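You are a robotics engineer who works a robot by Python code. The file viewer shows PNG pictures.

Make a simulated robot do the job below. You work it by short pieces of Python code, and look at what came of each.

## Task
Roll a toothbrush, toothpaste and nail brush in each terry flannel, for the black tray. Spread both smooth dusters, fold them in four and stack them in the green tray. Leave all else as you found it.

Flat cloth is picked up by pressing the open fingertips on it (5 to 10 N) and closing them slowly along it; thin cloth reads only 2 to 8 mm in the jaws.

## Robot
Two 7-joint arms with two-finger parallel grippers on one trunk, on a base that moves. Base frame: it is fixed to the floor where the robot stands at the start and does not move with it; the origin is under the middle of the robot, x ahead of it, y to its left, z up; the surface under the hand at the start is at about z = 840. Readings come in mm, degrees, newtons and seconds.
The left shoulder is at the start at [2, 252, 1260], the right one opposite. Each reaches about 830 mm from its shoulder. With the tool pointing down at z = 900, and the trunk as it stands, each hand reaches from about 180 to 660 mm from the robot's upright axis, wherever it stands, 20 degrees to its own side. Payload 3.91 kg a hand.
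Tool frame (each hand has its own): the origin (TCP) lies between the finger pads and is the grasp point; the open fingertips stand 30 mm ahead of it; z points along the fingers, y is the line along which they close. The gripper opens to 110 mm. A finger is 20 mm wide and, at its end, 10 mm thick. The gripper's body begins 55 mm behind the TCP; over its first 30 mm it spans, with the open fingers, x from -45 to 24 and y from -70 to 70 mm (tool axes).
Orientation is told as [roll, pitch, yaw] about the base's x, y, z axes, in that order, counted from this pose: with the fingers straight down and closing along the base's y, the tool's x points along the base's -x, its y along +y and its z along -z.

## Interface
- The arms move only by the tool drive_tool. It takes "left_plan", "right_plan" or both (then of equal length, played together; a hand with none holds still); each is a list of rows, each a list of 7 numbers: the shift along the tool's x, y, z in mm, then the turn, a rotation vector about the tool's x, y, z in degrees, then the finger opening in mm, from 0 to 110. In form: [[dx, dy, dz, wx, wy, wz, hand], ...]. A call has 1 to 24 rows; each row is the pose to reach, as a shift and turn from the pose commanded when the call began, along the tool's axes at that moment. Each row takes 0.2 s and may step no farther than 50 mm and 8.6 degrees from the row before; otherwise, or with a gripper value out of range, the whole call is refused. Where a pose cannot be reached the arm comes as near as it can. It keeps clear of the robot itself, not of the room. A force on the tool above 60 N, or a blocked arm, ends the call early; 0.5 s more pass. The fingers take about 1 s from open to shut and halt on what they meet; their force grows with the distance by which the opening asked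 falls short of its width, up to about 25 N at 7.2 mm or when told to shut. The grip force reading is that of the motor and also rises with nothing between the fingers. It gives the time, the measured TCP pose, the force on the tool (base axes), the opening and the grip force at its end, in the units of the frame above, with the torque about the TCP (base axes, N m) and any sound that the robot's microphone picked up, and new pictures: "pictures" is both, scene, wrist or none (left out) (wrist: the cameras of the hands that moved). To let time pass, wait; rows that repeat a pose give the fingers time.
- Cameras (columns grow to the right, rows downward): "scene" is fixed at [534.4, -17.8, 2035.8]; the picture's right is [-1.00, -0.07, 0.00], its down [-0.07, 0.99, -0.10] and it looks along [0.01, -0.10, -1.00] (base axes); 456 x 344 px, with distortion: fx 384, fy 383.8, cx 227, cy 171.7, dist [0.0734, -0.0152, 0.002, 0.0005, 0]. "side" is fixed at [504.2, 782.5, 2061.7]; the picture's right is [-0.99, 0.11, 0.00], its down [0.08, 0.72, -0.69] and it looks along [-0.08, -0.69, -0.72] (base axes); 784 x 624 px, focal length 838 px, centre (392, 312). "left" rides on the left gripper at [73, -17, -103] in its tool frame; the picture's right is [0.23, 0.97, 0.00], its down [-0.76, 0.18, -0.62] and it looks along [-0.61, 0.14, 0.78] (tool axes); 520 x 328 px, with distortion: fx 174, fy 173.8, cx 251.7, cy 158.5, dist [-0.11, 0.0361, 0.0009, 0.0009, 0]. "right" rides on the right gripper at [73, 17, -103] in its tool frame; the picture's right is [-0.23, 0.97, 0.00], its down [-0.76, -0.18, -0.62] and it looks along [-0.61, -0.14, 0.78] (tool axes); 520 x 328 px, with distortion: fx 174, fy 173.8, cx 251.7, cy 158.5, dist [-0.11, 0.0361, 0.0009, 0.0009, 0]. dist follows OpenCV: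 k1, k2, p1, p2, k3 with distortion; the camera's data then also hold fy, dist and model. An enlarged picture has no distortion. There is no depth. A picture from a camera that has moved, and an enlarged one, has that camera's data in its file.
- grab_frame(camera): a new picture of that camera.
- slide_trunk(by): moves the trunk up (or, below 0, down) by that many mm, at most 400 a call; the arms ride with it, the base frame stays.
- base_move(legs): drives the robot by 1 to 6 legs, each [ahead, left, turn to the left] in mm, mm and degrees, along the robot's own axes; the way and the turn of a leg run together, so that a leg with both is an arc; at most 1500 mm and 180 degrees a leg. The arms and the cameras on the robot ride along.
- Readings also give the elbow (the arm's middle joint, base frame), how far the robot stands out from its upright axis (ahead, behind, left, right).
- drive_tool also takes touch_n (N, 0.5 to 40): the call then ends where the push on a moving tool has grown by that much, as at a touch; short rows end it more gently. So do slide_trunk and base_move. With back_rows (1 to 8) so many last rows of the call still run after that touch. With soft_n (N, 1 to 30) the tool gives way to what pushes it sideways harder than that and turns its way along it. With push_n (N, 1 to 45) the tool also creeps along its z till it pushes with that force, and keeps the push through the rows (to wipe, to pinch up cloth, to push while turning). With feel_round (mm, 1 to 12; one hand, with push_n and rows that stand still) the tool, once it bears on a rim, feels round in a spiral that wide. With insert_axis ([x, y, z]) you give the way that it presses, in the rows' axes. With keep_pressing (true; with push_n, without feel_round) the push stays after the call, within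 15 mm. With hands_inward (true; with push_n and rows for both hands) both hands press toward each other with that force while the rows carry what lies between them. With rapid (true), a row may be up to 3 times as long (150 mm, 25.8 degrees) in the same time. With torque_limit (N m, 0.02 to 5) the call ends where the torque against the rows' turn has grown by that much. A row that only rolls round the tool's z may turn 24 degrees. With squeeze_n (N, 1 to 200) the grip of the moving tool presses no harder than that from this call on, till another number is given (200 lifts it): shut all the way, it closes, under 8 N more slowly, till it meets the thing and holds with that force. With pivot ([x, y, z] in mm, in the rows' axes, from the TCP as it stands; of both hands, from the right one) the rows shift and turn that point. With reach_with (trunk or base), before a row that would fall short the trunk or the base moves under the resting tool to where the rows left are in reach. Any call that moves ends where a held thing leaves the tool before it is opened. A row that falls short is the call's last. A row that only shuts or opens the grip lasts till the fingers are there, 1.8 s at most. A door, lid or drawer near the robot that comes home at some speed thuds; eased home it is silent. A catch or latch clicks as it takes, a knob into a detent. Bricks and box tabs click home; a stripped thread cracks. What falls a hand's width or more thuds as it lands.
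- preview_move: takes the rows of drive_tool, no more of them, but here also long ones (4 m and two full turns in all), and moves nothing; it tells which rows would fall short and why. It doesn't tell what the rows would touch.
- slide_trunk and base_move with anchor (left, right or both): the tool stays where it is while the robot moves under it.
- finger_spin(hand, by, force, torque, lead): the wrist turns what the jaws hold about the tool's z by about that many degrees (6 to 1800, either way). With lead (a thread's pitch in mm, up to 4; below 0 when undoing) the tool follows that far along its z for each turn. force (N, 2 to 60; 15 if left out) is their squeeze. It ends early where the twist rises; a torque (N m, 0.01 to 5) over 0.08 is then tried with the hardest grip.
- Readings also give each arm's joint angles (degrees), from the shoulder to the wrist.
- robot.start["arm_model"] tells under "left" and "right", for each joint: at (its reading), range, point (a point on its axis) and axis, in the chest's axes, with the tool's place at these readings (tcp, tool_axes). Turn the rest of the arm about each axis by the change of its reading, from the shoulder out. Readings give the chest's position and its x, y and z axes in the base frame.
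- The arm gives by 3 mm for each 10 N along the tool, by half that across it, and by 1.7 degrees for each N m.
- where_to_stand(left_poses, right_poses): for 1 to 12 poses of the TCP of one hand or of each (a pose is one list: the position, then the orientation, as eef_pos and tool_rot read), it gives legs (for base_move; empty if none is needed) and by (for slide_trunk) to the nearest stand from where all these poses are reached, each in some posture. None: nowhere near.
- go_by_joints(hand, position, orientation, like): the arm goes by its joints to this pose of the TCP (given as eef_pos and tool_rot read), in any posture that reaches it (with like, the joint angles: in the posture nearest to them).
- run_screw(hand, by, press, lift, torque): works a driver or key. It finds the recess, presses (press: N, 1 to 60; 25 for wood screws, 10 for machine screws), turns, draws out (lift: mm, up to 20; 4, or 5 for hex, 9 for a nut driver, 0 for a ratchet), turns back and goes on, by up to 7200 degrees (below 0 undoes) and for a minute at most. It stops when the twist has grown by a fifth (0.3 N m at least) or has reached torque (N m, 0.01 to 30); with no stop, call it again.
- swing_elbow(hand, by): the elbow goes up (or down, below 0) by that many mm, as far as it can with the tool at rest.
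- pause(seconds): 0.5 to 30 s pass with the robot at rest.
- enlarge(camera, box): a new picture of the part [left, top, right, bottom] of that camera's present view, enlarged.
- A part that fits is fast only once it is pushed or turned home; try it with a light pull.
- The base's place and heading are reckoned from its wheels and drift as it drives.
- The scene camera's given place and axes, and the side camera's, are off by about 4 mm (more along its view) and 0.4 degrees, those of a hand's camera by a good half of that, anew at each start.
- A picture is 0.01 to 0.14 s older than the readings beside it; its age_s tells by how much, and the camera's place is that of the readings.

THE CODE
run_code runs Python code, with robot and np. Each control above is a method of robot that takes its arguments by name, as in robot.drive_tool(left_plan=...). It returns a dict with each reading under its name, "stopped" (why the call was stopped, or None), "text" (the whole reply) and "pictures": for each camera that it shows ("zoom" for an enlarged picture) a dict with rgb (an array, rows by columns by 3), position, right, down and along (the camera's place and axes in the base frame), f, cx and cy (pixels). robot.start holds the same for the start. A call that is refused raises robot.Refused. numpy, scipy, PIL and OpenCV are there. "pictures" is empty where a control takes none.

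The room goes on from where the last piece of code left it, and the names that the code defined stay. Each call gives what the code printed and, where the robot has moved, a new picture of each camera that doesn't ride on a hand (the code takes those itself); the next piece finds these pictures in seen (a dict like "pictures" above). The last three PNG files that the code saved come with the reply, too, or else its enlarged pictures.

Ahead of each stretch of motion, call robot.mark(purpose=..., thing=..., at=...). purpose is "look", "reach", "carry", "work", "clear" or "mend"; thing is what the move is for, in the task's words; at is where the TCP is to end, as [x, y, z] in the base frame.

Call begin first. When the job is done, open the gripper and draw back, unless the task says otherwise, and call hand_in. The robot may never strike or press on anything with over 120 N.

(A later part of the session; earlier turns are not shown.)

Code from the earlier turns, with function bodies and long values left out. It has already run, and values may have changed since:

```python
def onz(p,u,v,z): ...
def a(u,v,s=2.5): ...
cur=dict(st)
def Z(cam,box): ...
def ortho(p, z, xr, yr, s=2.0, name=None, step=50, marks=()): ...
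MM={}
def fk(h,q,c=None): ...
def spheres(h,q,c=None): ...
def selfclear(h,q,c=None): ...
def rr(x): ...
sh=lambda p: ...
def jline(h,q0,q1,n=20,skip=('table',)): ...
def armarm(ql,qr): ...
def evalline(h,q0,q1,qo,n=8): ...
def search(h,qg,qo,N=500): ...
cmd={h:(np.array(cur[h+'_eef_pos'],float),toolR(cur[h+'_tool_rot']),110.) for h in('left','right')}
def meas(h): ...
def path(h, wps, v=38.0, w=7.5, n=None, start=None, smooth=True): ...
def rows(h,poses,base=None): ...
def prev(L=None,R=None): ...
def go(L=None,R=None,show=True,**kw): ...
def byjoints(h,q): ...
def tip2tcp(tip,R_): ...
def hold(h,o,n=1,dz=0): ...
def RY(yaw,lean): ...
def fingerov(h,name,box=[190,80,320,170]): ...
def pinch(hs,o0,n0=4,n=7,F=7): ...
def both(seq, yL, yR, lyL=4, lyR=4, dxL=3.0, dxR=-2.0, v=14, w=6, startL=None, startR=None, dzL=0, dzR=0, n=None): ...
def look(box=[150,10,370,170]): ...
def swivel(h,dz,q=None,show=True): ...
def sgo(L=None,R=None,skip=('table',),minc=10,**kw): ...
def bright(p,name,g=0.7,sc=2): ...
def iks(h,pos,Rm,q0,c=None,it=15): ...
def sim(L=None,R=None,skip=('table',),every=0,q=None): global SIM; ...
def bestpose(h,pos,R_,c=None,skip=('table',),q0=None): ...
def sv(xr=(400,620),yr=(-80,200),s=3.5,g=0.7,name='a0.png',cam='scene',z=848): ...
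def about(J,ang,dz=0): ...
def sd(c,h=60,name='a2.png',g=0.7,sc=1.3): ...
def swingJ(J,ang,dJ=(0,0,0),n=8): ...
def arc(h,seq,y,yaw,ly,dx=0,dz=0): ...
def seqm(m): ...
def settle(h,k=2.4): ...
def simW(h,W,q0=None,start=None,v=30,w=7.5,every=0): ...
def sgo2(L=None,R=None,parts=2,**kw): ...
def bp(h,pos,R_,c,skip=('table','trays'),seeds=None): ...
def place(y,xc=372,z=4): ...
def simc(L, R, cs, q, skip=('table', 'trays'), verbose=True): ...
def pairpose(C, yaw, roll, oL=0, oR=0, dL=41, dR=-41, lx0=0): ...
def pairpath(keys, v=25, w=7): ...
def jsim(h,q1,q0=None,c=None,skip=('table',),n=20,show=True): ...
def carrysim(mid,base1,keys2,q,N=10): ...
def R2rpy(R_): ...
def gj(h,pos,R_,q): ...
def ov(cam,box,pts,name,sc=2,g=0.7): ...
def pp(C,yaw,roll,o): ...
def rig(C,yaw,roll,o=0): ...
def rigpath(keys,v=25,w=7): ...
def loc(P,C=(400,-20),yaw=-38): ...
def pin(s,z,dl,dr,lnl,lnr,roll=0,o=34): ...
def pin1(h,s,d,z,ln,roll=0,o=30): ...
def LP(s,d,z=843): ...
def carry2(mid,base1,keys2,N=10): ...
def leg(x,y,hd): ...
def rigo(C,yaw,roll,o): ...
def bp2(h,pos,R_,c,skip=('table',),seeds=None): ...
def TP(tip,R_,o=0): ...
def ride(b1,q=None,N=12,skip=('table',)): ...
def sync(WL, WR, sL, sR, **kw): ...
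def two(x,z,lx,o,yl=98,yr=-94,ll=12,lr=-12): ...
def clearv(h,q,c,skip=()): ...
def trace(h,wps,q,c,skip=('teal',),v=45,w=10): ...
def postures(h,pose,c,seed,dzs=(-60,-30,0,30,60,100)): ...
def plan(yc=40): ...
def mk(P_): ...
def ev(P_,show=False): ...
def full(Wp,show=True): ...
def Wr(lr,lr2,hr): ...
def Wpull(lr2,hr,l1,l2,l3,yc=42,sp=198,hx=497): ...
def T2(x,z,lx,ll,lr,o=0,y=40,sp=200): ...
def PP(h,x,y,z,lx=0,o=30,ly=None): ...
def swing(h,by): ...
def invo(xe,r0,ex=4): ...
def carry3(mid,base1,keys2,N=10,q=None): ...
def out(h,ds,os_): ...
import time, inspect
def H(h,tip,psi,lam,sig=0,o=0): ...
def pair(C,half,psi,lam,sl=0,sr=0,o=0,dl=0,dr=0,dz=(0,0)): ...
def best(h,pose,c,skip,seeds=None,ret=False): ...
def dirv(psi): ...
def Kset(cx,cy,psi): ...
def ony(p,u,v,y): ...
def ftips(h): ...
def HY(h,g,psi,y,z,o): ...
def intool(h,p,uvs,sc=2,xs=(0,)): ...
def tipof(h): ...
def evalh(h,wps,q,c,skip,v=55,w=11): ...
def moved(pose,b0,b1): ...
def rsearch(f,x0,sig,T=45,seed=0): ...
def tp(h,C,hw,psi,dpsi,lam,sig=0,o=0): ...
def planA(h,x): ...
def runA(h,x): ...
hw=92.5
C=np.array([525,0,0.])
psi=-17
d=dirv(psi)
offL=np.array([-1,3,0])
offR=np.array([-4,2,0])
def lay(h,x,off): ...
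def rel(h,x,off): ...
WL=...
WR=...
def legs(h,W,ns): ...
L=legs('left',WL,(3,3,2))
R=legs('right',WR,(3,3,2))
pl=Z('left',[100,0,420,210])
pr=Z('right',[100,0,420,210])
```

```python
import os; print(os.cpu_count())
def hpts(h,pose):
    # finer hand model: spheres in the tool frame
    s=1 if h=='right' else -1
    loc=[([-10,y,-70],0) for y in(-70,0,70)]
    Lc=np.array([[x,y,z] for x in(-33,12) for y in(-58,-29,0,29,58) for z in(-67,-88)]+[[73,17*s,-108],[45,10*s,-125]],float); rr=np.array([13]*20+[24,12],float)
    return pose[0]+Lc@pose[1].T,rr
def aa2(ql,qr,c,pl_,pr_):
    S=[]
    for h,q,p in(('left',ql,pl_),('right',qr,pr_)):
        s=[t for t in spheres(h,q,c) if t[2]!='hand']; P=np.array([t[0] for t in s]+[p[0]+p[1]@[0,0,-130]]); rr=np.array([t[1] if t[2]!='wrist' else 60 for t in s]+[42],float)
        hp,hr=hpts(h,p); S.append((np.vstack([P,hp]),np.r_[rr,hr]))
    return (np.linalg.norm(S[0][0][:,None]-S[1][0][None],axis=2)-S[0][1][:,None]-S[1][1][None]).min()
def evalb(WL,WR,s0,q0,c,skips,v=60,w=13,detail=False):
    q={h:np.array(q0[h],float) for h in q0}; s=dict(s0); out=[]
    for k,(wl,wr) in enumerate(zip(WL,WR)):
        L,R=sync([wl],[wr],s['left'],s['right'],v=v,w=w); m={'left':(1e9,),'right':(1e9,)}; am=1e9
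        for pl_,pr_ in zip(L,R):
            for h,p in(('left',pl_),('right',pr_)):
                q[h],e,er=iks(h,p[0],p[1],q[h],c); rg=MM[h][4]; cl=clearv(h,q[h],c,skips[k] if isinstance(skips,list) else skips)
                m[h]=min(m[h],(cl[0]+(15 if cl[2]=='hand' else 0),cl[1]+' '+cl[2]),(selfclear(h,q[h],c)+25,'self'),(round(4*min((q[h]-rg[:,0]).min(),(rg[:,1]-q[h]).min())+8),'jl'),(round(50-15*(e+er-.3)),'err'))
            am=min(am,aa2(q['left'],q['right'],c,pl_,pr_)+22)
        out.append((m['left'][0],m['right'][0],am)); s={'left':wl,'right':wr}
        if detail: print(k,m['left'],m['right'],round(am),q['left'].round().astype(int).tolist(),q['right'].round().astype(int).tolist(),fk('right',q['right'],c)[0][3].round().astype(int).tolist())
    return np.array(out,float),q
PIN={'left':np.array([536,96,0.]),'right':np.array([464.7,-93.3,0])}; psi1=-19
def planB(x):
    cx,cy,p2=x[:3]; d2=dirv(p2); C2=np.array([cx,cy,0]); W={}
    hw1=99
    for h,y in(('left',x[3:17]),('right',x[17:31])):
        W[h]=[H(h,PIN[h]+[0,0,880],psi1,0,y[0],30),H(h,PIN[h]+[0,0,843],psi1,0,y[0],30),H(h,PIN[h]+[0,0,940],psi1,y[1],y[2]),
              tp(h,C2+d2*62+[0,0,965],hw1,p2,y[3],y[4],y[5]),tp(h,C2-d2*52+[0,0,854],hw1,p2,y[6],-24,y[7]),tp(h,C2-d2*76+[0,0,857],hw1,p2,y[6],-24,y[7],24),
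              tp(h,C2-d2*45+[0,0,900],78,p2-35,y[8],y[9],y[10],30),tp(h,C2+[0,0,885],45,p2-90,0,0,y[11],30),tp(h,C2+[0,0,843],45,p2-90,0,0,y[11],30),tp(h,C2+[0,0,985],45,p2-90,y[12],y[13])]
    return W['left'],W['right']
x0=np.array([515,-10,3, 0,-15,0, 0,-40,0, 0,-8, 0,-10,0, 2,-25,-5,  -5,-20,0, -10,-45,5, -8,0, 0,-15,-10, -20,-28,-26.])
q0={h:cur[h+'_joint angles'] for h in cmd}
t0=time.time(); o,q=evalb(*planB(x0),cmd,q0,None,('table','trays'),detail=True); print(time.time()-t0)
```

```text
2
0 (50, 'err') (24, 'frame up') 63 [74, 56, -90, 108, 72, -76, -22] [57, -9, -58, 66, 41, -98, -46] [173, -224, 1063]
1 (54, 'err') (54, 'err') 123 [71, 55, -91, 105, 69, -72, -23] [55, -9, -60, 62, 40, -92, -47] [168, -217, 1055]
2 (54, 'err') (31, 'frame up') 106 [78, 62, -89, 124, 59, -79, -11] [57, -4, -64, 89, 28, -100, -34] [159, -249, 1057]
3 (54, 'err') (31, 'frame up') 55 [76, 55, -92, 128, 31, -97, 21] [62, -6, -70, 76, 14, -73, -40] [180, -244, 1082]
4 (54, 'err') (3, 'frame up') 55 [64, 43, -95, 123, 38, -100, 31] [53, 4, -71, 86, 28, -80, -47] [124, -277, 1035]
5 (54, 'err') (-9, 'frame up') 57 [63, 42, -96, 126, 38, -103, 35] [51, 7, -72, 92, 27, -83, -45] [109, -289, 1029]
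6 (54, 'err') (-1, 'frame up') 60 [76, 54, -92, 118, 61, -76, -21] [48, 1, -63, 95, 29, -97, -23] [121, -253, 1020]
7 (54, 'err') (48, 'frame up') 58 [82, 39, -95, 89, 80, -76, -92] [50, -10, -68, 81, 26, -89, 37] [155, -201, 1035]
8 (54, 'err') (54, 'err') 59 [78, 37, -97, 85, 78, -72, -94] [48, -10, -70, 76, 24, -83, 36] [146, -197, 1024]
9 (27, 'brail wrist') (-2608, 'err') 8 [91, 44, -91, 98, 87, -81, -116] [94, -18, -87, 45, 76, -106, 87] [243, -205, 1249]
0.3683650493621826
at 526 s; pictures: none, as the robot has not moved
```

```python
def planB(x):
    cx,cy,p2=x[:3]; d2=dirv(p2); C2=np.array([cx,cy,0]); W={}
    hw1=99
    for h,y in(('left',x[3:25]),('right',x[25:47])):
        W[h]=[H(h,PIN[h]+[0,0,880],psi1,0,y[0],30),H(h,PIN[h]+[0,0,843],psi1,0,y[0],30),H(h,PIN[h]+[0,0,940],psi1,y[1],y[2]),
              tp(h,C2+d2*62+[0,0,965],hw1,p2,y[3],y[4],y[5]),tp(h,C2-d2*52+[0,0,854],hw1,p2,y[6],-24,y[7]),tp(h,C2-d2*76+[0,0,857],hw1,p2,y[6],-24,y[7],24),
              tp(h,C2-d2*45+[0,0,900],78,p2-35,y[8],y[9],y[10],30),tp(h,C2+[0,0,885],45,p2-90,0,0,y[11],30),tp(h,C2+[0,0,843],45,p2-90,0,0,y[11],30),
              tp(h,C2+[5,-10,935],45,p2-90,0,y[12],y[13]),tp(h,[575,-125,990],45,-88,y[14],y[15],y[16]),tp(h,[630,-330,980],44,-90,y[17],y[18],y[19]),tp(h,[630,-330,955],44,-90,y[17],y[18],y[19]),
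              tp(h,[630,-228,852],44,-90,y[20],-26,y[21]),tp(h,[630,-210,858],44,-90,y[20],-26,y[21],14),tp(h,[625,-175,940],46,-90,y[20],-30,y[21],20)]
    return W['left'],W['right']
x0=np.array([505,5,3, 0,-15,0, 0,-40,0, 0,-8, 0,-10,0, 2, -5,-3, 0,-25,-8, 0,-50,-15, 0,-15,   -8,-20,0, -10,-45,5, -8,0, 0,-15,-10, -20, -5,-24, 0,-25,-30, 0,-50,-33, 0,-33.])
sg=np.array([15,15,6]+[6,12,10, 10,10,8, 7,7, 12,12,10, 5, 10,6, 8,12,6, 6,8,4, 4,3]*2,float)
o,q=evalb(*planB(x0),cmd,q0,None,('table','trays'),detail=True)
```

```text
0 (50, 'err') (37, 'frame up') 67 [74, 56, -90, 108, 72, -76, -22] [54, -9, -53, 68, 39, -98, -48] [165, -220, 1052]
1 (54, 'err') (54, 'err') 135 [71, 55, -91, 105, 69, -72, -23] [52, -9, -55, 63, 37, -93, -50] [160, -214, 1044]
2 (54, 'err') (43, 'frame up') 106 [78, 62, -89, 124, 59, -79, -11] [54, -5, -61, 89, 25, -102, -37] [155, -237, 1047]
3 (54, 'err') (43, 'frame up') 55 [75, 58, -92, 131, 31, -98, 21] [59, -7, -68, 78, 10, -76, -41] [174, -232, 1068]
4 (54, 'err') (17, 'frame up') 55 [63, 45, -96, 126, 37, -101, 33] [49, 3, -69, 88, 24, -83, -47] [117, -263, 1021]
5 (54, 'err') (6, 'frame up') 57 [69, 42, -104, 129, 40, -101, 41] [47, 6, -69, 94, 24, -85, -46] [101, -274, 1014]
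6 (53, 'err') (16, 'frame up') 60 [84, 56, -102, 121, 62, -71, -18] [44, -2, -61, 97, 24, -99, -24] [112, -232, 1005]
7 (54, 'err') (54, 'err') 58 [88, 41, -104, 93, 84, -70, -90] [53, -9, -73, 83, 29, -88, 42] [161, -208, 1043]
8 (54, 'err') (54, 'err') 59 [84, 39, -106, 89, 82, -66, -91] [50, -9, -75, 78, 27, -83, 41] [152, -203, 1032]
9 (53, 'brail fore') (54, 'err') 58 [93, 44, -103, 101, 80, -70, -85] [57, -9, -73, 88, 27, -95, 44] [173, -216, 1061]
10 (11, 'brail wrist') (22, 'frame up') 58 [92, 36, -95, 86, 79, -56, -90] [69, -5, -75, 82, 22, -94, 34] [194, -258, 1116]
11 (9, 'brail wrist') (-25, 'frame up') 35 [81, 2, -82, 30, 90, -30, -121] [75, 3, -84, 63, 11, -76, 23] [183, -305, 1140]
12 (31, 'bwall hand') (-18, 'frame up') 28 [79, -2, -78, 22, 94, -29, -131] [73, 2, -85, 60, 9, -74, 24] [183, -298, 1130]
13 (31, 'bwall hand') (-2, 'frame up') 34 [77, 5, -94, 31, 82, -41, -115] [64, -6, -80, 51, 17, -62, 30] [183, -247, 1088]
14 (31, 'bwall hand') (40, 'frame up') 42 [79, 11, -96, 42, 79, -41, -108] [64, -7, -80, 52, 16, -64, 31] [186, -240, 1089]
15 (33, 'bwall hand') (34, 'frame up') 49 [87, 26, -97, 68, 75, -44, -95] [69, -7, -79, 65, 17, -80, 32] [198, -246, 1113]
at 526 s; pictures: none, as the robot has not moved
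```

```python
def fB(x):
    o,q=evalb(*planB(x),cmd,q0,None,('table','trays'),v=75,w=16); o=np.minimum(o,42)
    pen=(((x-x0)/sg)**2).sum()*.25
    pen+=max(0,-x[46]-36)*3+max(0,-x[36]-24)*3+max(0,-28-x[1])+max(0,x[1]-40)
    return o.min(axis=0).sum()*.6+o.mean()*1.5-pen
xB=rsearch(fB,x0,sg,T=100)
print(xB[:3].round(),xB[3:25].round(),xB[25:].round(),sep='\n')
o,q=evalb(*planB(xB),cmd,q0,None,('table','trays'),v=35,w=8,detail=True)
```

```text
evals 288 score 89.4
[483.  -3.  -1.]
[  3.  -7.  -1.   4. -29.  -6.  -0.  -3.   1. -18.  12.  -4. -15.  -3.
   1. -43. -10.   1. -60. -15.   2. -12.]
[-10. -30.  -5.  -5. -49.   8.  -7.   9.   9. -32. -13. -23.  -1. -24.
  -5. -23. -30.  -1. -64. -30.  -3. -32.]
0 (49, 'jl') (45, 'self') 57 [73, 58, -89, 109, 73, -74, -24] [50, -11, -47, 69, 33, -100, -52] [158, -206, 1040]
1 (54, 'err') (54, 'err') 154 [70, 56, -91, 105, 70, -69, -25] [48, -11, -48, 64, 32, -94, -54] [153, -201, 1033]
2 (54, 'err') (49, 'frame up') 139 [79, 60, -88, 118, 69, -81, -16] [44, -3, -58, 98, 12, -95, -42] [117, -231, 1008]
3 (54, 'err') (47, 'frame up') 45 [80, 53, -91, 125, 49, -100, 20] [51, -4, -65, 88, -1, -79, -43] [142, -233, 1031]
4 (54, 'err') (47, 'frame up') 38 [65, 47, -101, 131, 32, -95, 32] [42, -1, -66, 92, 9, -95, -46] [100, -230, 995]
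5 (48, 'jl') (42, 'frame up') 44 [64, 45, -102, 134, 31, -99, 36] [40, 2, -67, 98, 8, -98, -44] [84, -238, 987]
6 (46, 'jl') (42, 'frame up') 57 [79, 64, -101, 127, 54, -55, -22] [32, 5, -62, 112, 5, -92, -33] [44, -231, 964]
7 (54, 'err') (17, 'self') 54 [89, 39, -107, 100, 76, -70, -83] [38, -11, -62, 91, 10, -95, 35] [112, -169, 992]
8 (54, 'err') (49, 'self') 54 [85, 37, -109, 96, 73, -66, -83] [36, -10, -64, 86, 9, -88, 35] [101, -168, 984]
9 (54, 'err') (54, 'err') 55 [91, 48, -103, 108, 77, -61, -86] [43, -11, -61, 94, 14, -101, 36] [134, -181, 1011]
10 (39, 'brail fore') (54, 'err') 44 [86, 45, -94, 96, 66, -37, -79] [59, -10, -63, 81, 8, -99, 27] [183, -220, 1076]
11 (33, 'bwall hand') (20, 'frame up') 25 [78, 6, -83, 37, 97, -19, -123] [69, -5, -80, 54, -8, -81, 17] [192, -259, 1113]
12 (33, 'bwall hand') (32, 'frame up') 20 [75, 3, -78, 31, 101, -19, -135] [67, -6, -81, 49, -10, -78, 20] [192, -248, 1105]
13 (26, 'bwall hand') (38, 'frame up') 21 [78, 2, -97, 26, 92, -42, -120] [59, -10, -67, 47, 7, -65, 25] [183, -219, 1075]
14 (26, 'bwall hand') (54, 'err') 31 [80, 10, -100, 39, 89, -41, -112] [59, -11, -67, 48, 6, -67, 26] [185, -211, 1075]
15 (27, 'bwall hand') (53, 'err') 40 [89, 25, -102, 66, 83, -42, -97] [63, -12, -68, 61, 7, -83, 26] [195, -216, 1093]
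at 526 s; pictures: none, as the robot has not moved
```

```python
WLb,WRb=planB(xB)
WL=[WLb[0],H('left',PIN['left']+[0,0,848],psi1,0,2,30)]; WR=[WRb[0],H('right',PIN['right']+[0,0,849],psi1,0,-8,30)]
L,R=sync(WL[:1],WR[:1],cmd['left'],cmd['right'],v=32,w=7); l,r_=sync(WL[1:],WR[1:],WL[0],WR[0],v=16,w=7); L+=l; R+=r_
robot.mark(purpose='reach',thing='grey duster',at=[float(v) for v in WL[-1][0]])
r=sgo(L,R,skip=('table','trays'))
pl=Z('left',[0,0,520,260]); pr=Z('right',[0,0,520,260])
ortho(pr,842,(330,620),(-190,30),3.0,'a1.png',50); ortho(pl,842,(390,690),(0,200),3.0,'a0.png',50)
```

```text
sim left {'c': (84, 'brail', 'fore', 5), 's': 129, 'e': 0} [ 71.  56. -91. 105.  70. -71. -24.] [ 488.  391. 1168.]
sim right {'c': (68, 'yellow', 'wrist', 5), 's': 20, 'e': 0} [ 49. -12. -48.  64.  30. -96. -54.] [ 157. -196. 1036.]
sim arm-arm 16
preview: every row is in reach
t=528.1 stop=None
 l p=[535.8, 96.9, 881.5] rpy=[0.4, -2.0, -108.9] w=30.2 gf=0.0 F=[-0.2, -0.2, 0.1] q=[72, 56, -92, 106, 71, -71, -23] el=[489, 391, 1173] clr=[(96, 'brail', 'fore'), (125, 'box', 'hand')]
 r p=[463.6, -97.2, 880.9] rpy=[-0.1, -7.8, 71.1] w=30.0 gf=0.0 F=[-0.1, -0.1, 0.1] q=[49, -12, -49, 64, 31, -96, -53] el=[158, -198, 1038] clr=[(59, 'trays', 'hand'), (81, 'frame', 'up')] ["left joints allow a turn about the tool's z of: [150.0, -200.0]", "right joints allow a turn about the tool's z of: [10.0, -130.0]", 'stops so far: 2']
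at 528 s; pictures: scene, side, a1.png, a0.png
```

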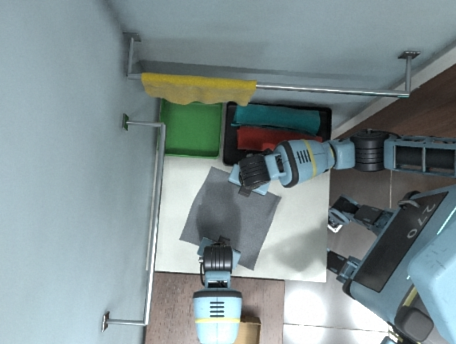

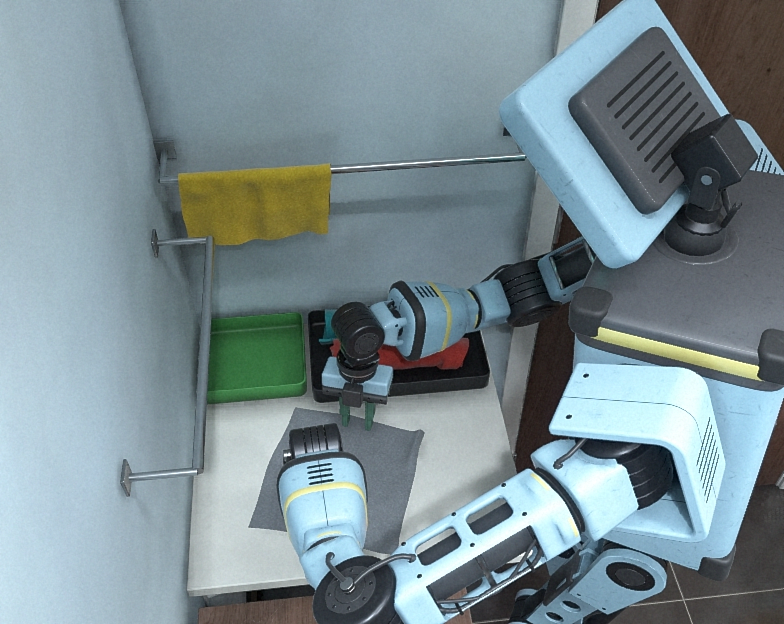

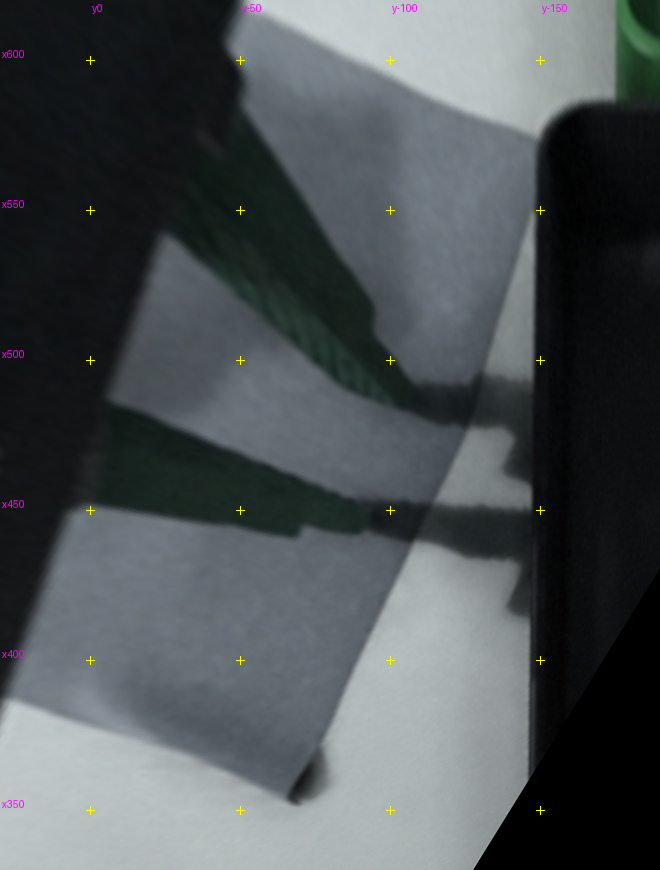

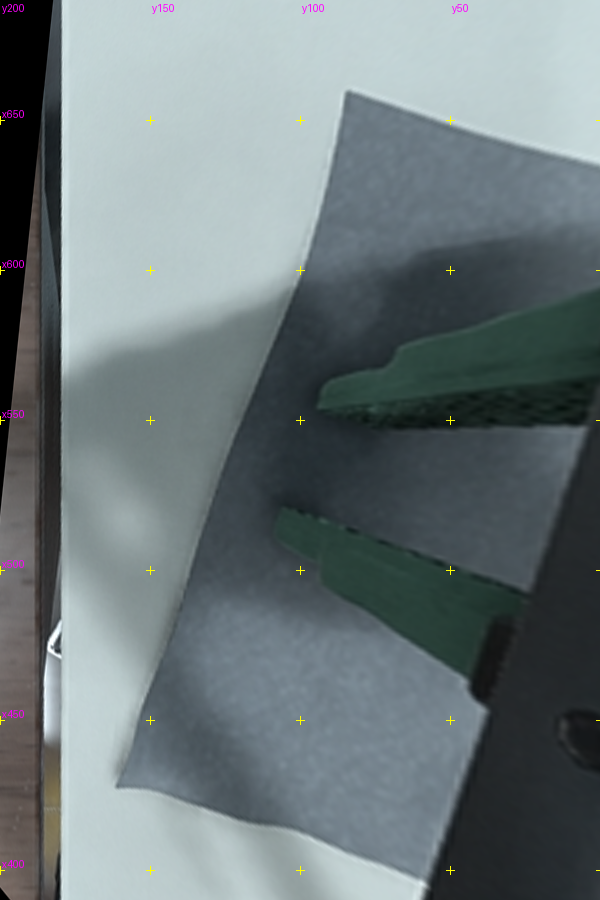

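```python
robot.mark(purpose='reach',thing='grey duster',at=[536,97,873])
r=pinch(['left','right'],30,n0=4,n=7)
for h in cmd: settle(h)
for h in('left','right'):
    bright(Z(h,[130,30,390,190]),'a0.png' if h=='left' else 'a1.png',0.7,1.8)
sv((330,730),(-190,190),2.4,z=842,name='a2.png')
```

```text
t=532.7 stop=None
 l p=[535.7, 95.7, 870.8] rpy=[0.5, -2.0, -109.0] w=2.0 gf=15.4 F=[-0.7, 0.1, 9.5] q=[71, 55, -92, 105, 70, -70, -23] el=[488, 388, 1168] clr=[(102, 'brail', 'fore'), (120, 'box', 'hand')]
 r p=[464.3, -95.2, 872.5] rpy=[-0.4, -8.1, 70.8] w=2.0 gf=14.6 F=[-1.1, -0.1, 7.0] q=[49, -12, -49, 63, 31, -94, -54] el=[157, -196, 1037] clr=[(53, 'trays', 'hand'), (84, 'frame', 'up')] ["left joints allow a turn about the tool's z of: [150.0, -200.0]", "right joints allow a turn about the tool's z of: [10.0, -130.0]", 'stops so far: 2']
at 533 s; pictures: scene, side, a0.png, a1.png, a2.png
```

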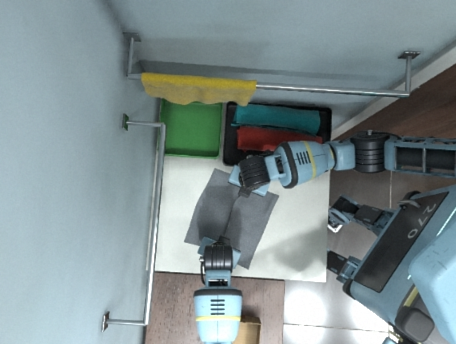

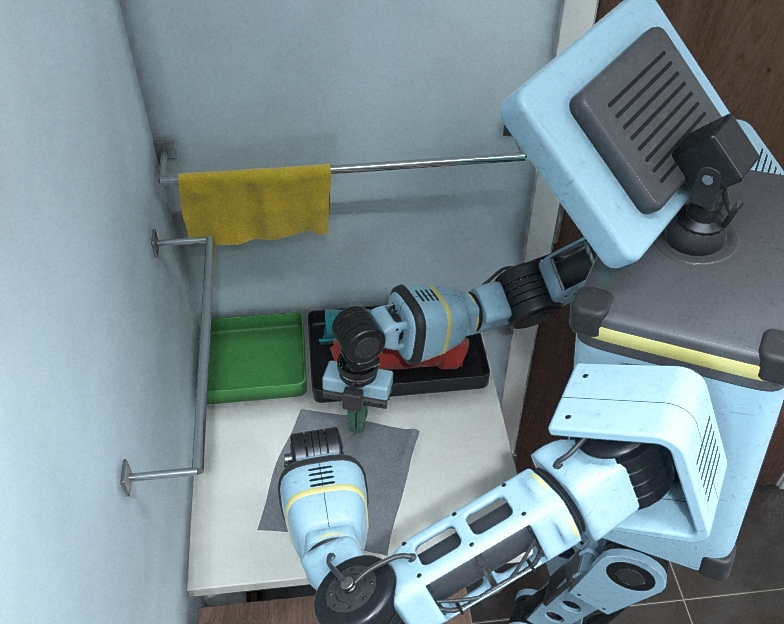

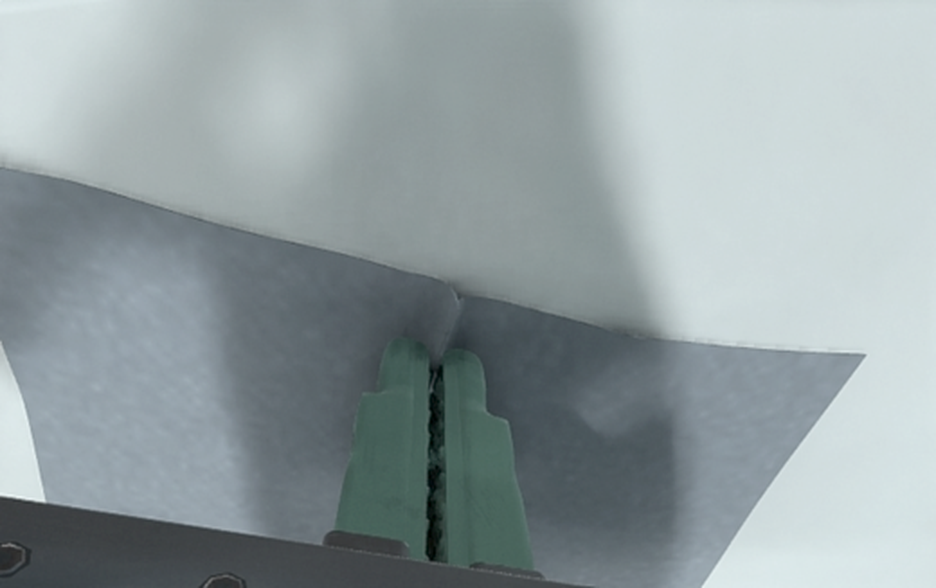

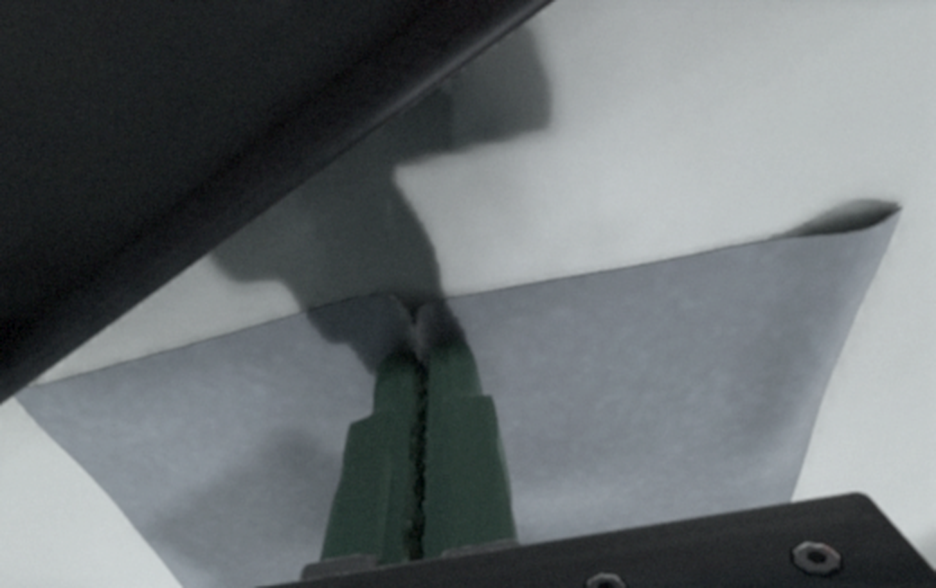

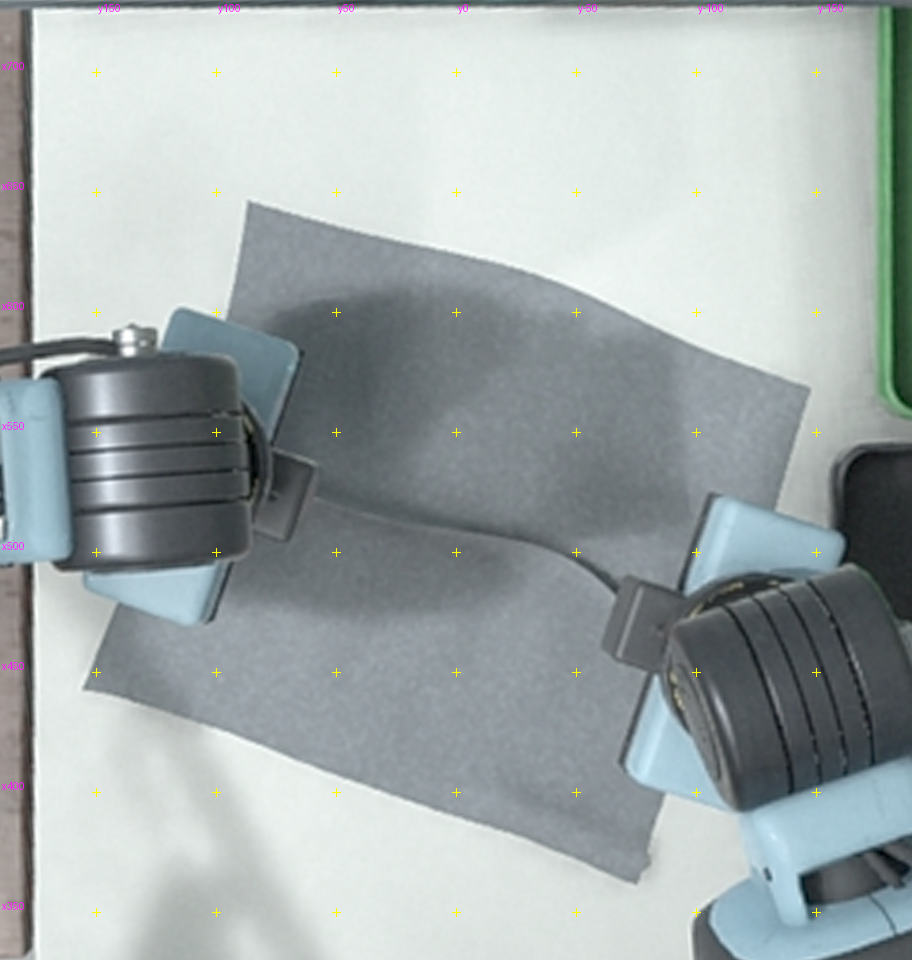

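```python
xB2=xB.copy(); WLb,WRb=planB(xB2)
cx,cy,p2=xB[:3]; d2=dirv(p2); C2=np.array([cx,cy,0]); yL=xB[3:25]; yR=xB[25:]
tl,tr_=tipof('left'),tipof('right'); print(tl,tr_,np.linalg.norm(tl-tr_))
WL=[H('left',[tl[0],tl[1],875],psi1,0,2),H('left',[tl[0]+3,tl[1]+.5,945],psi1+3,-10,0),tp('left',C2+d2*62+[0,2,968],99,p2,2,-32,-5)]
WR=[H('right',[tr_[0],tr_[1],876],psi1,-4,-8),H('right',[tr_[0]+14,tr_[1]-3.5,945],psi1+3,-28,-4),tp('right',C2+d2*62+[-6,2,968],99,p2,-4,-46,6)]
L,R=sync(WL,WR,cmd['left'],cmd['right'],v=22,w=6)
print(len(L),np.round([np.linalg.norm(p[0]+p[1]@[0,0,30]-q_[0]-q_[1]@[0,0,30]) for p,q_ in zip(L,R)]))
robot.mark(purpose='work',thing='grey duster',at=[float(v) for v in WL[-1][0]])
r=sgo(L,R,skip=('table','trays'))
for h in('left','right'):
    bright(Z(h,[100,20,420,220]),'a0.png' if h=='left' else 'a1.png',0.7,1.8)
sd([545,0,900],150,'a2.png')
```

```text
[535.60668108  94.62486156 836.86108347] [465.88788571 -91.27706057 839.88334739] 198.56829847349186
12 [199. 199. 199. 199. 199. 199. 199. 198. 197. 197. 197. 198.]
sim left {'c': (85, 'brail', 'fore', 2), 's': 181, 'e': 0} [ 80.  54. -93. 128.  44. -99.  20.] [ 500.  373. 1197.]
sim right {'c': (44, 'frame', 'up', 11), 's': 65, 'e': 0} [ 51.  -4. -63.  89.   4. -80. -47.] [ 141. -236. 1033.]
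sim arm-arm 16
preview: every row is in reach
t=536.3 stop=None
 l p=[532.2, 94.2, 992.8] rpy=[31.9, 4.4, -86.5] w=2.0 gf=15.1 F=[0.0, -0.4, 0.1] q=[80, 54, -92, 128, 44, -100, 20] el=[501, 374, 1195] clr=[(129, 'brail', 'fore'), (195, 'bwall', 'up')]
 r p=[516.3, -96.5, 986.7] rpy=[-46.1, 4.3, 80.6] w=2.0 gf=14.9 F=[-0.7, 0.5, 0.2] q=[51, -4, -63, 90, 4, -80, -47] el=[141, -236, 1032] clr=[(43, 'frame', 'up'), (61, 'rwall', 'up')] ["left joints allow a turn about the tool's z of: [210.0, -170.0]", "right joints allow a turn about the tool's z of: [40.0, -190.0]", 'stops so far: 2']
at 537 s; pictures: scene, side, a0.png, a1.png, a2.png
```

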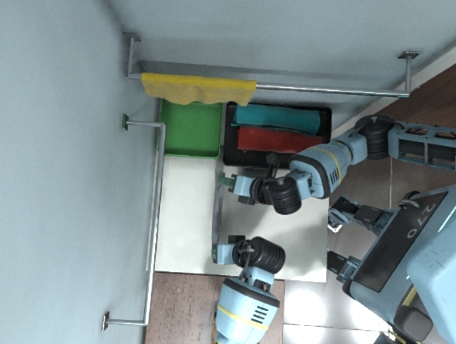

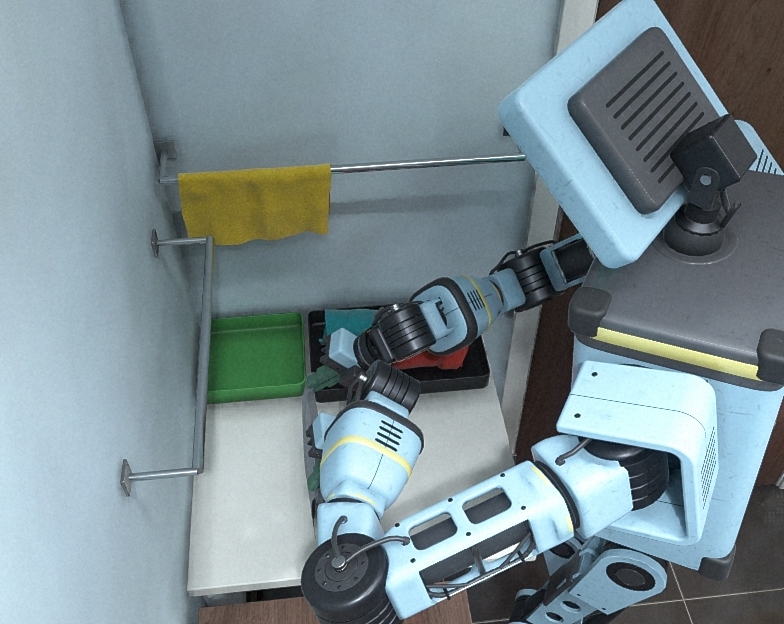

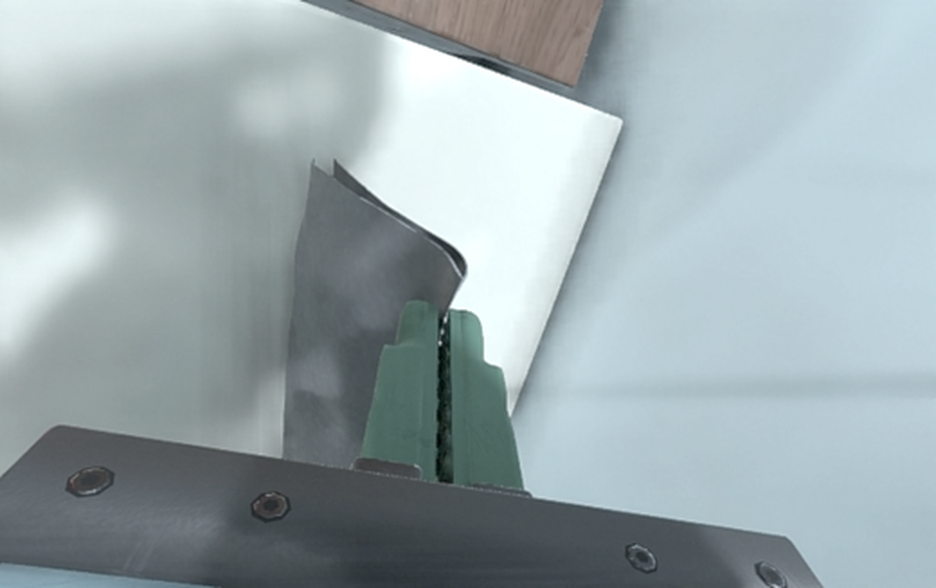

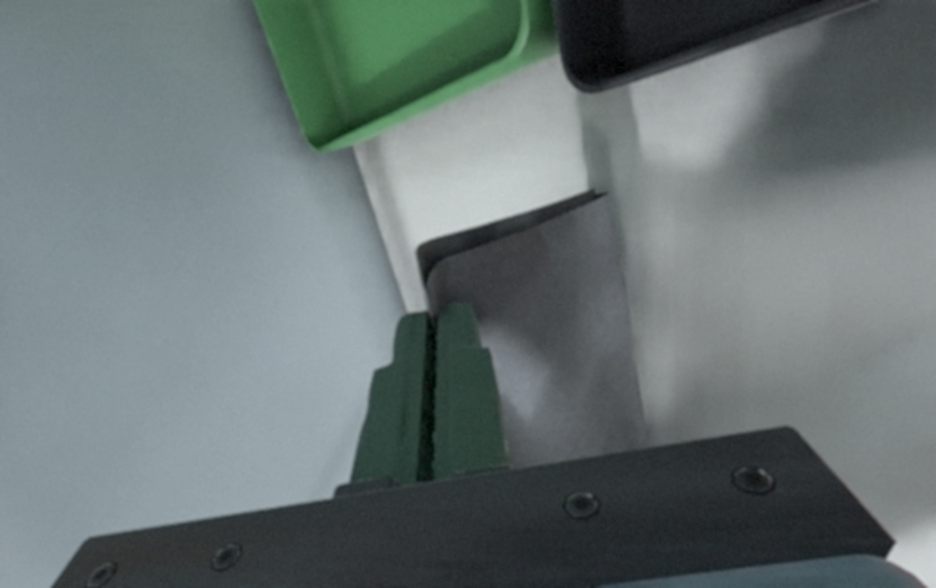

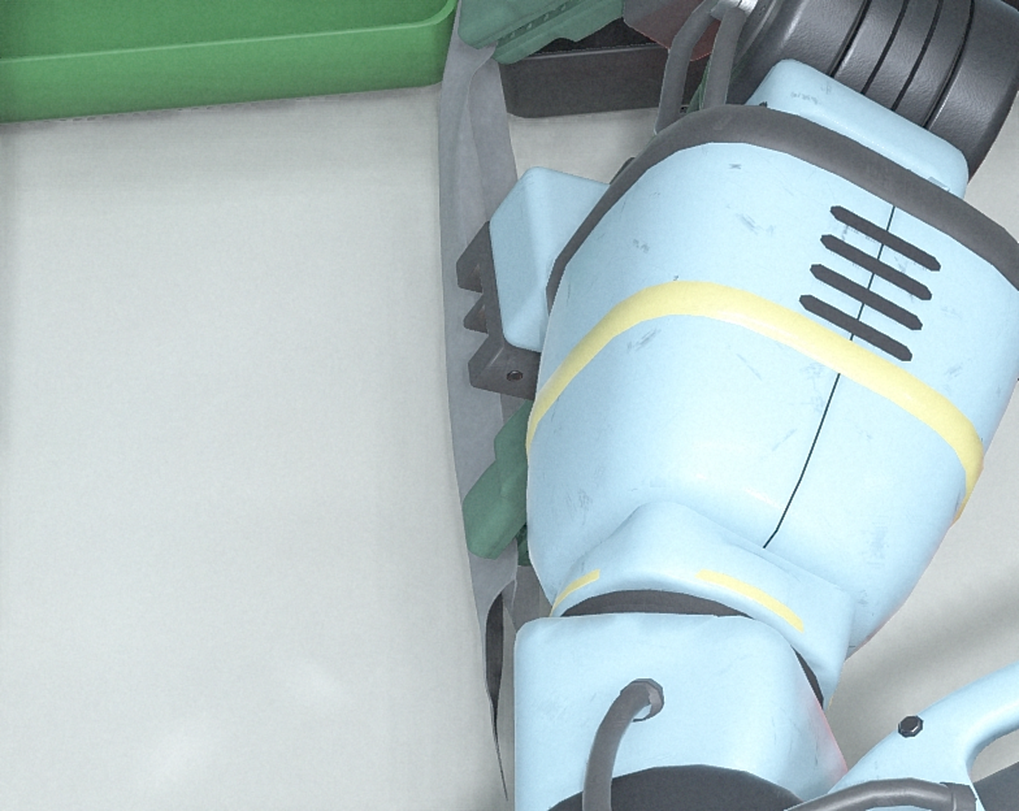

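```python
oL=np.array([0,2,0]); oR=np.array([-6,2,0])
WL=[tp('left',C2+oL+d2*42+[0,0,938],99,p2,2,-30,-5),tp('left',C2+oL-d2*30+[0,0,866],99,p2,0,-26,-3),tp('left',C2+oL-d2*55+[0,0,852],99,p2,0,-24,-3)]
WR=[tp('right',C2+oR+d2*42+[0,0,938],99,p2,-5,-41,7),tp('right',C2+oR-d2*30+[0,0,866],99,p2,-6,-28,8),tp('right',C2+oR-d2*55+[0,0,853],99,p2,-6,-24,8)]
L,R=sync(WL,WR,cmd['left'],cmd['right'],v=19,w=6); print(len(L))
robot.mark(purpose='work',thing='grey duster',at=[float(v) for v in WL[-1][0]])
r=sgo(L,R,skip=('table','trays'))
for h in('left','right'):
    bright(Z(h,[100,20,420,220]),'a0.png' if h=='left' else 'a1.png',0.7,1.8)
sv((350,650),(-170,170),2.8,z=843,name='a2.png')
```

```text
10
sim left {'c': (132, 'box', 'hand', 8), 's': 102, 'e': 0.2} [  64.   47. -101.  131.   31.  -96.   33.] [ 483.  354. 1124.]
sim right {'c': (45, 'frame', 'up', 0), 's': 70, 'e': 0.3} [ 41.   1. -66.  95.  10. -95. -46.] [  91. -235.  991.]
sim arm-arm 7
preview: every row is in reach
t=539.8 stop=None
 l p=[418.2, 98.5, 880.3] rpy=[23.7, 2.5, -89.9] w=2.0 gf=15.5 F=[0.0, -0.9, -0.3] q=[64, 48, -101, 132, 32, -95, 33] el=[482, 356, 1125] clr=[(131, 'box', 'hand'), (144, 'counter', 'hand')]
 r p=[408.9, -94.4, 879.4] rpy=[-23.8, 7.3, 80.1] w=2.0 gf=14.1 F=[-0.3, 0.4, 0.1] q=[41, 1, -66, 94, 10, -94, -47] el=[91, -236, 991] clr=[(44, 'frame', 'up'), (62, 'rwall', 'up')] ["left joints allow a turn about the tool's z of: [230.0, -220.0]", "right joints allow a turn about the tool's z of: [50.0, -180.0]", 'stops so far: 2']
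at 540 s; pictures: scene, side, a0.png, a1.png, a2.png
```

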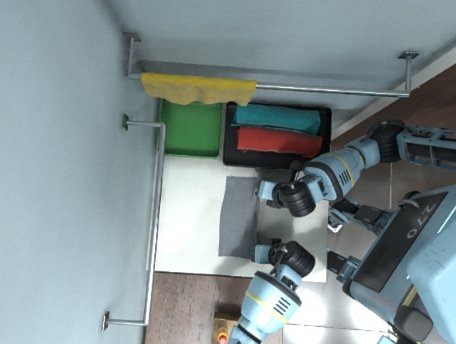

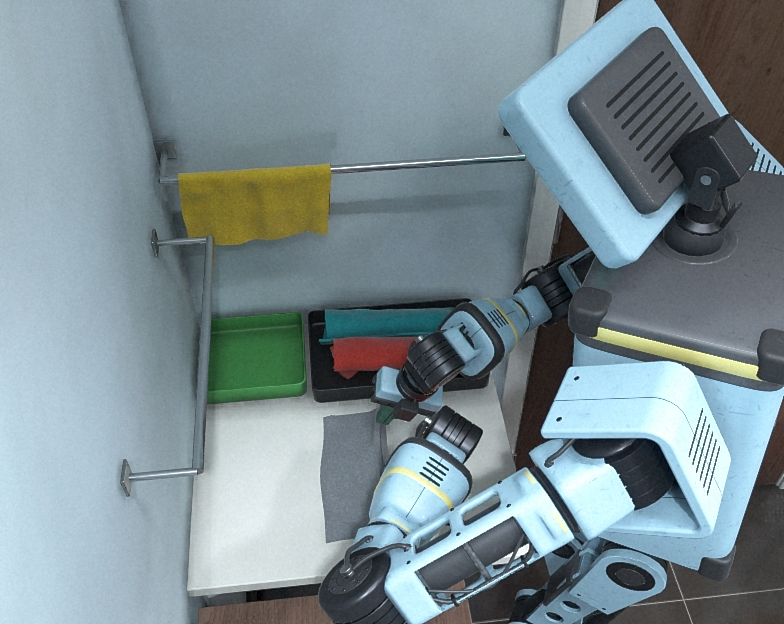

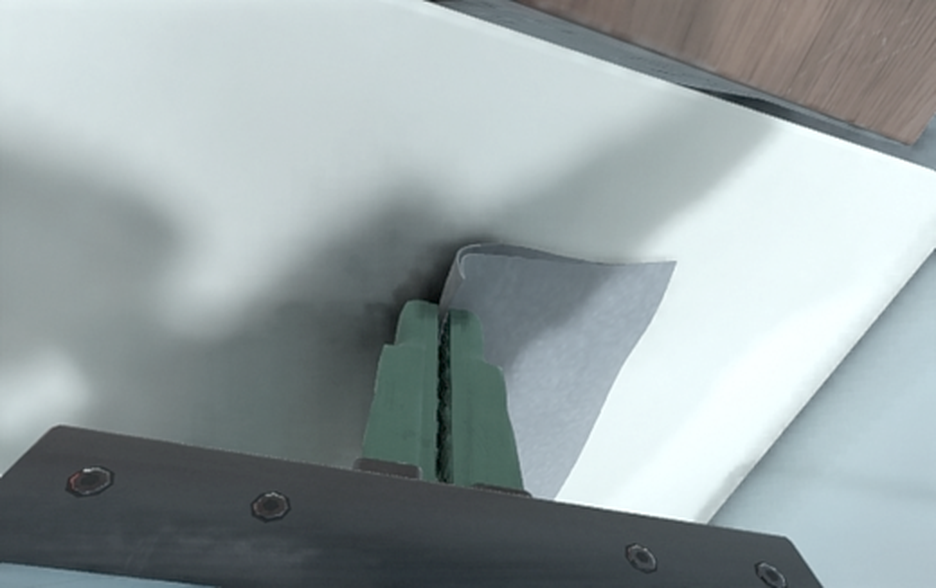

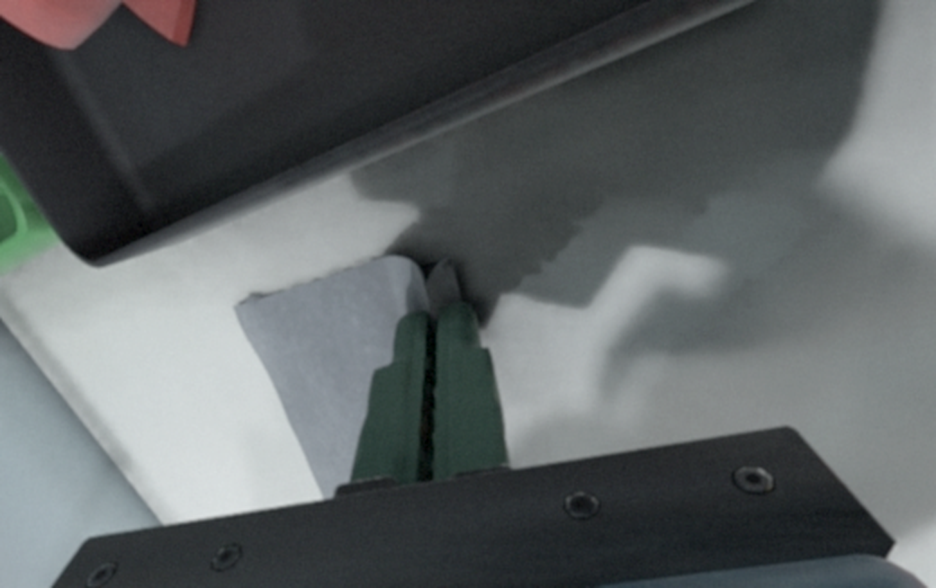

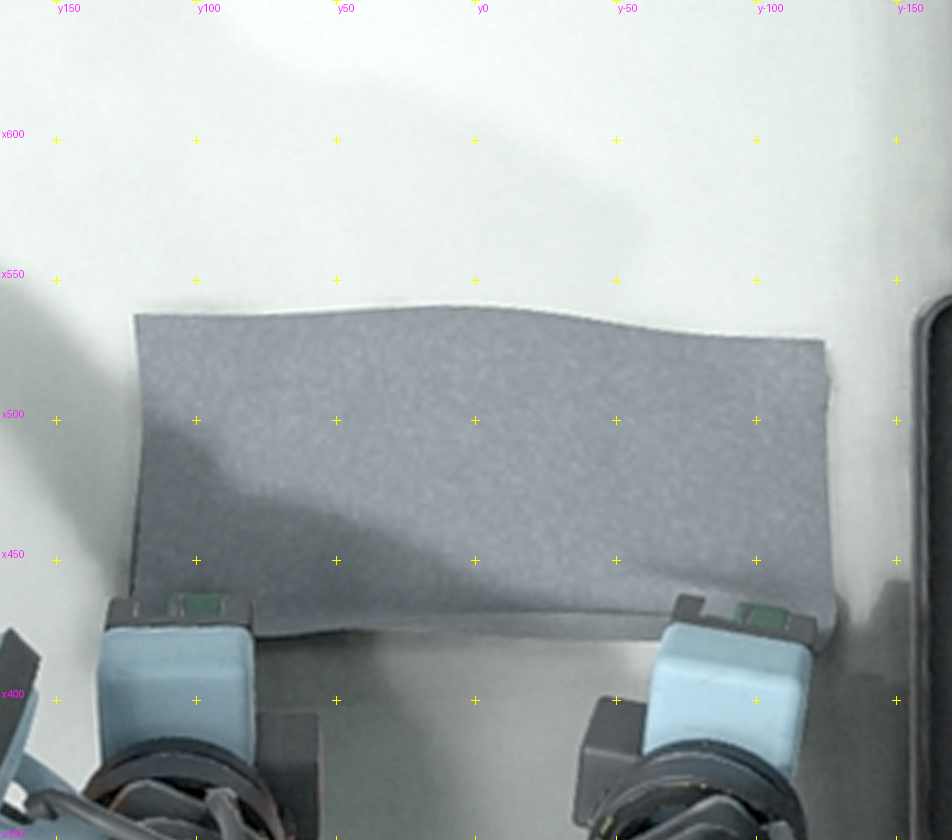

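```python
WL=[tp('left',C2+oL-d2*63+[0,0,852],99,p2,0,-24,-3,16),tp('left',C2+oL-d2*82+[0,0,855],99,p2,0,-24,-3,24),tp('left',C2+oL-d2*72+[0,0,890],97,p2-4,0,-20,0,28)]
WR=[tp('right',C2+oR-d2*63+[0,0,853],99,p2,-6,-24,8,16),tp('right',C2+oR-d2*82+[0,0,856],99,p2,-6,-24,7,24),tp('right',C2+oR-d2*76+[0,0,890],97,p2-4,-4,-26,3,28)]
L=legs('left',WL,(3,3,2)); R=legs('right',WR,(3,3,2))
robot.mark(purpose='clear',thing='grey duster',at=[float(v) for v in WL[-1][0]])
r=sgo(L,R,skip=('table','trays'))
for h in('left','right'):
    bright(Z(h,[100,20,420,220]),'a0.png' if h=='left' else 'a1.png',0.7,1.8)
sv((350,650),(-170,170),2.8,z=844,name='a2.png')
```

```text
sim left {'c': (132, 'box', 'hand', 0), 's': 77, 'e': 0.1} [ 68.  52. -98. 138.  37. -93.  28.] [ 487.  373. 1147.]
sim right {'c': (30, 'frame', 'up', 7), 's': 70, 'e': 0.1} [ 39.   5. -64. 107.  11. -99. -45.] [  71. -250.  984.]
sim arm-arm 11
preview: every row is in reach
t=542.0 stop=None
 l p=[409.7, 98.9, 919.1] rpy=[19.6, -0.1, -95.2] w=28.8 gf=0.0 F=[-0.2, -0.7, 0.2] q=[67, 52, -97, 138, 38, -93, 27] el=[485, 376, 1147] clr=[(146, 'box', 'hand'), (177, 'counter', 'hand')]
 r p=[379.9, -93.5, 916.7] rpy=[-25.6, 3.0, 79.9] w=28.2 gf=0.0 F=[-0.4, 0.3, 0.1] q=[39, 5, -64, 107, 12, -99, -45] el=[72, -251, 985] clr=[(29, 'frame', 'up'), (47, 'rwall', 'up')] ["left joints allow a turn about the tool's z of: [230.0, -190.0]", "right joints allow a turn about the tool's z of: [60.0, -200.0]", 'stops so far: 2']
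at 542 s; pictures: scene, side, a0.png, a1.png, a2.png
```

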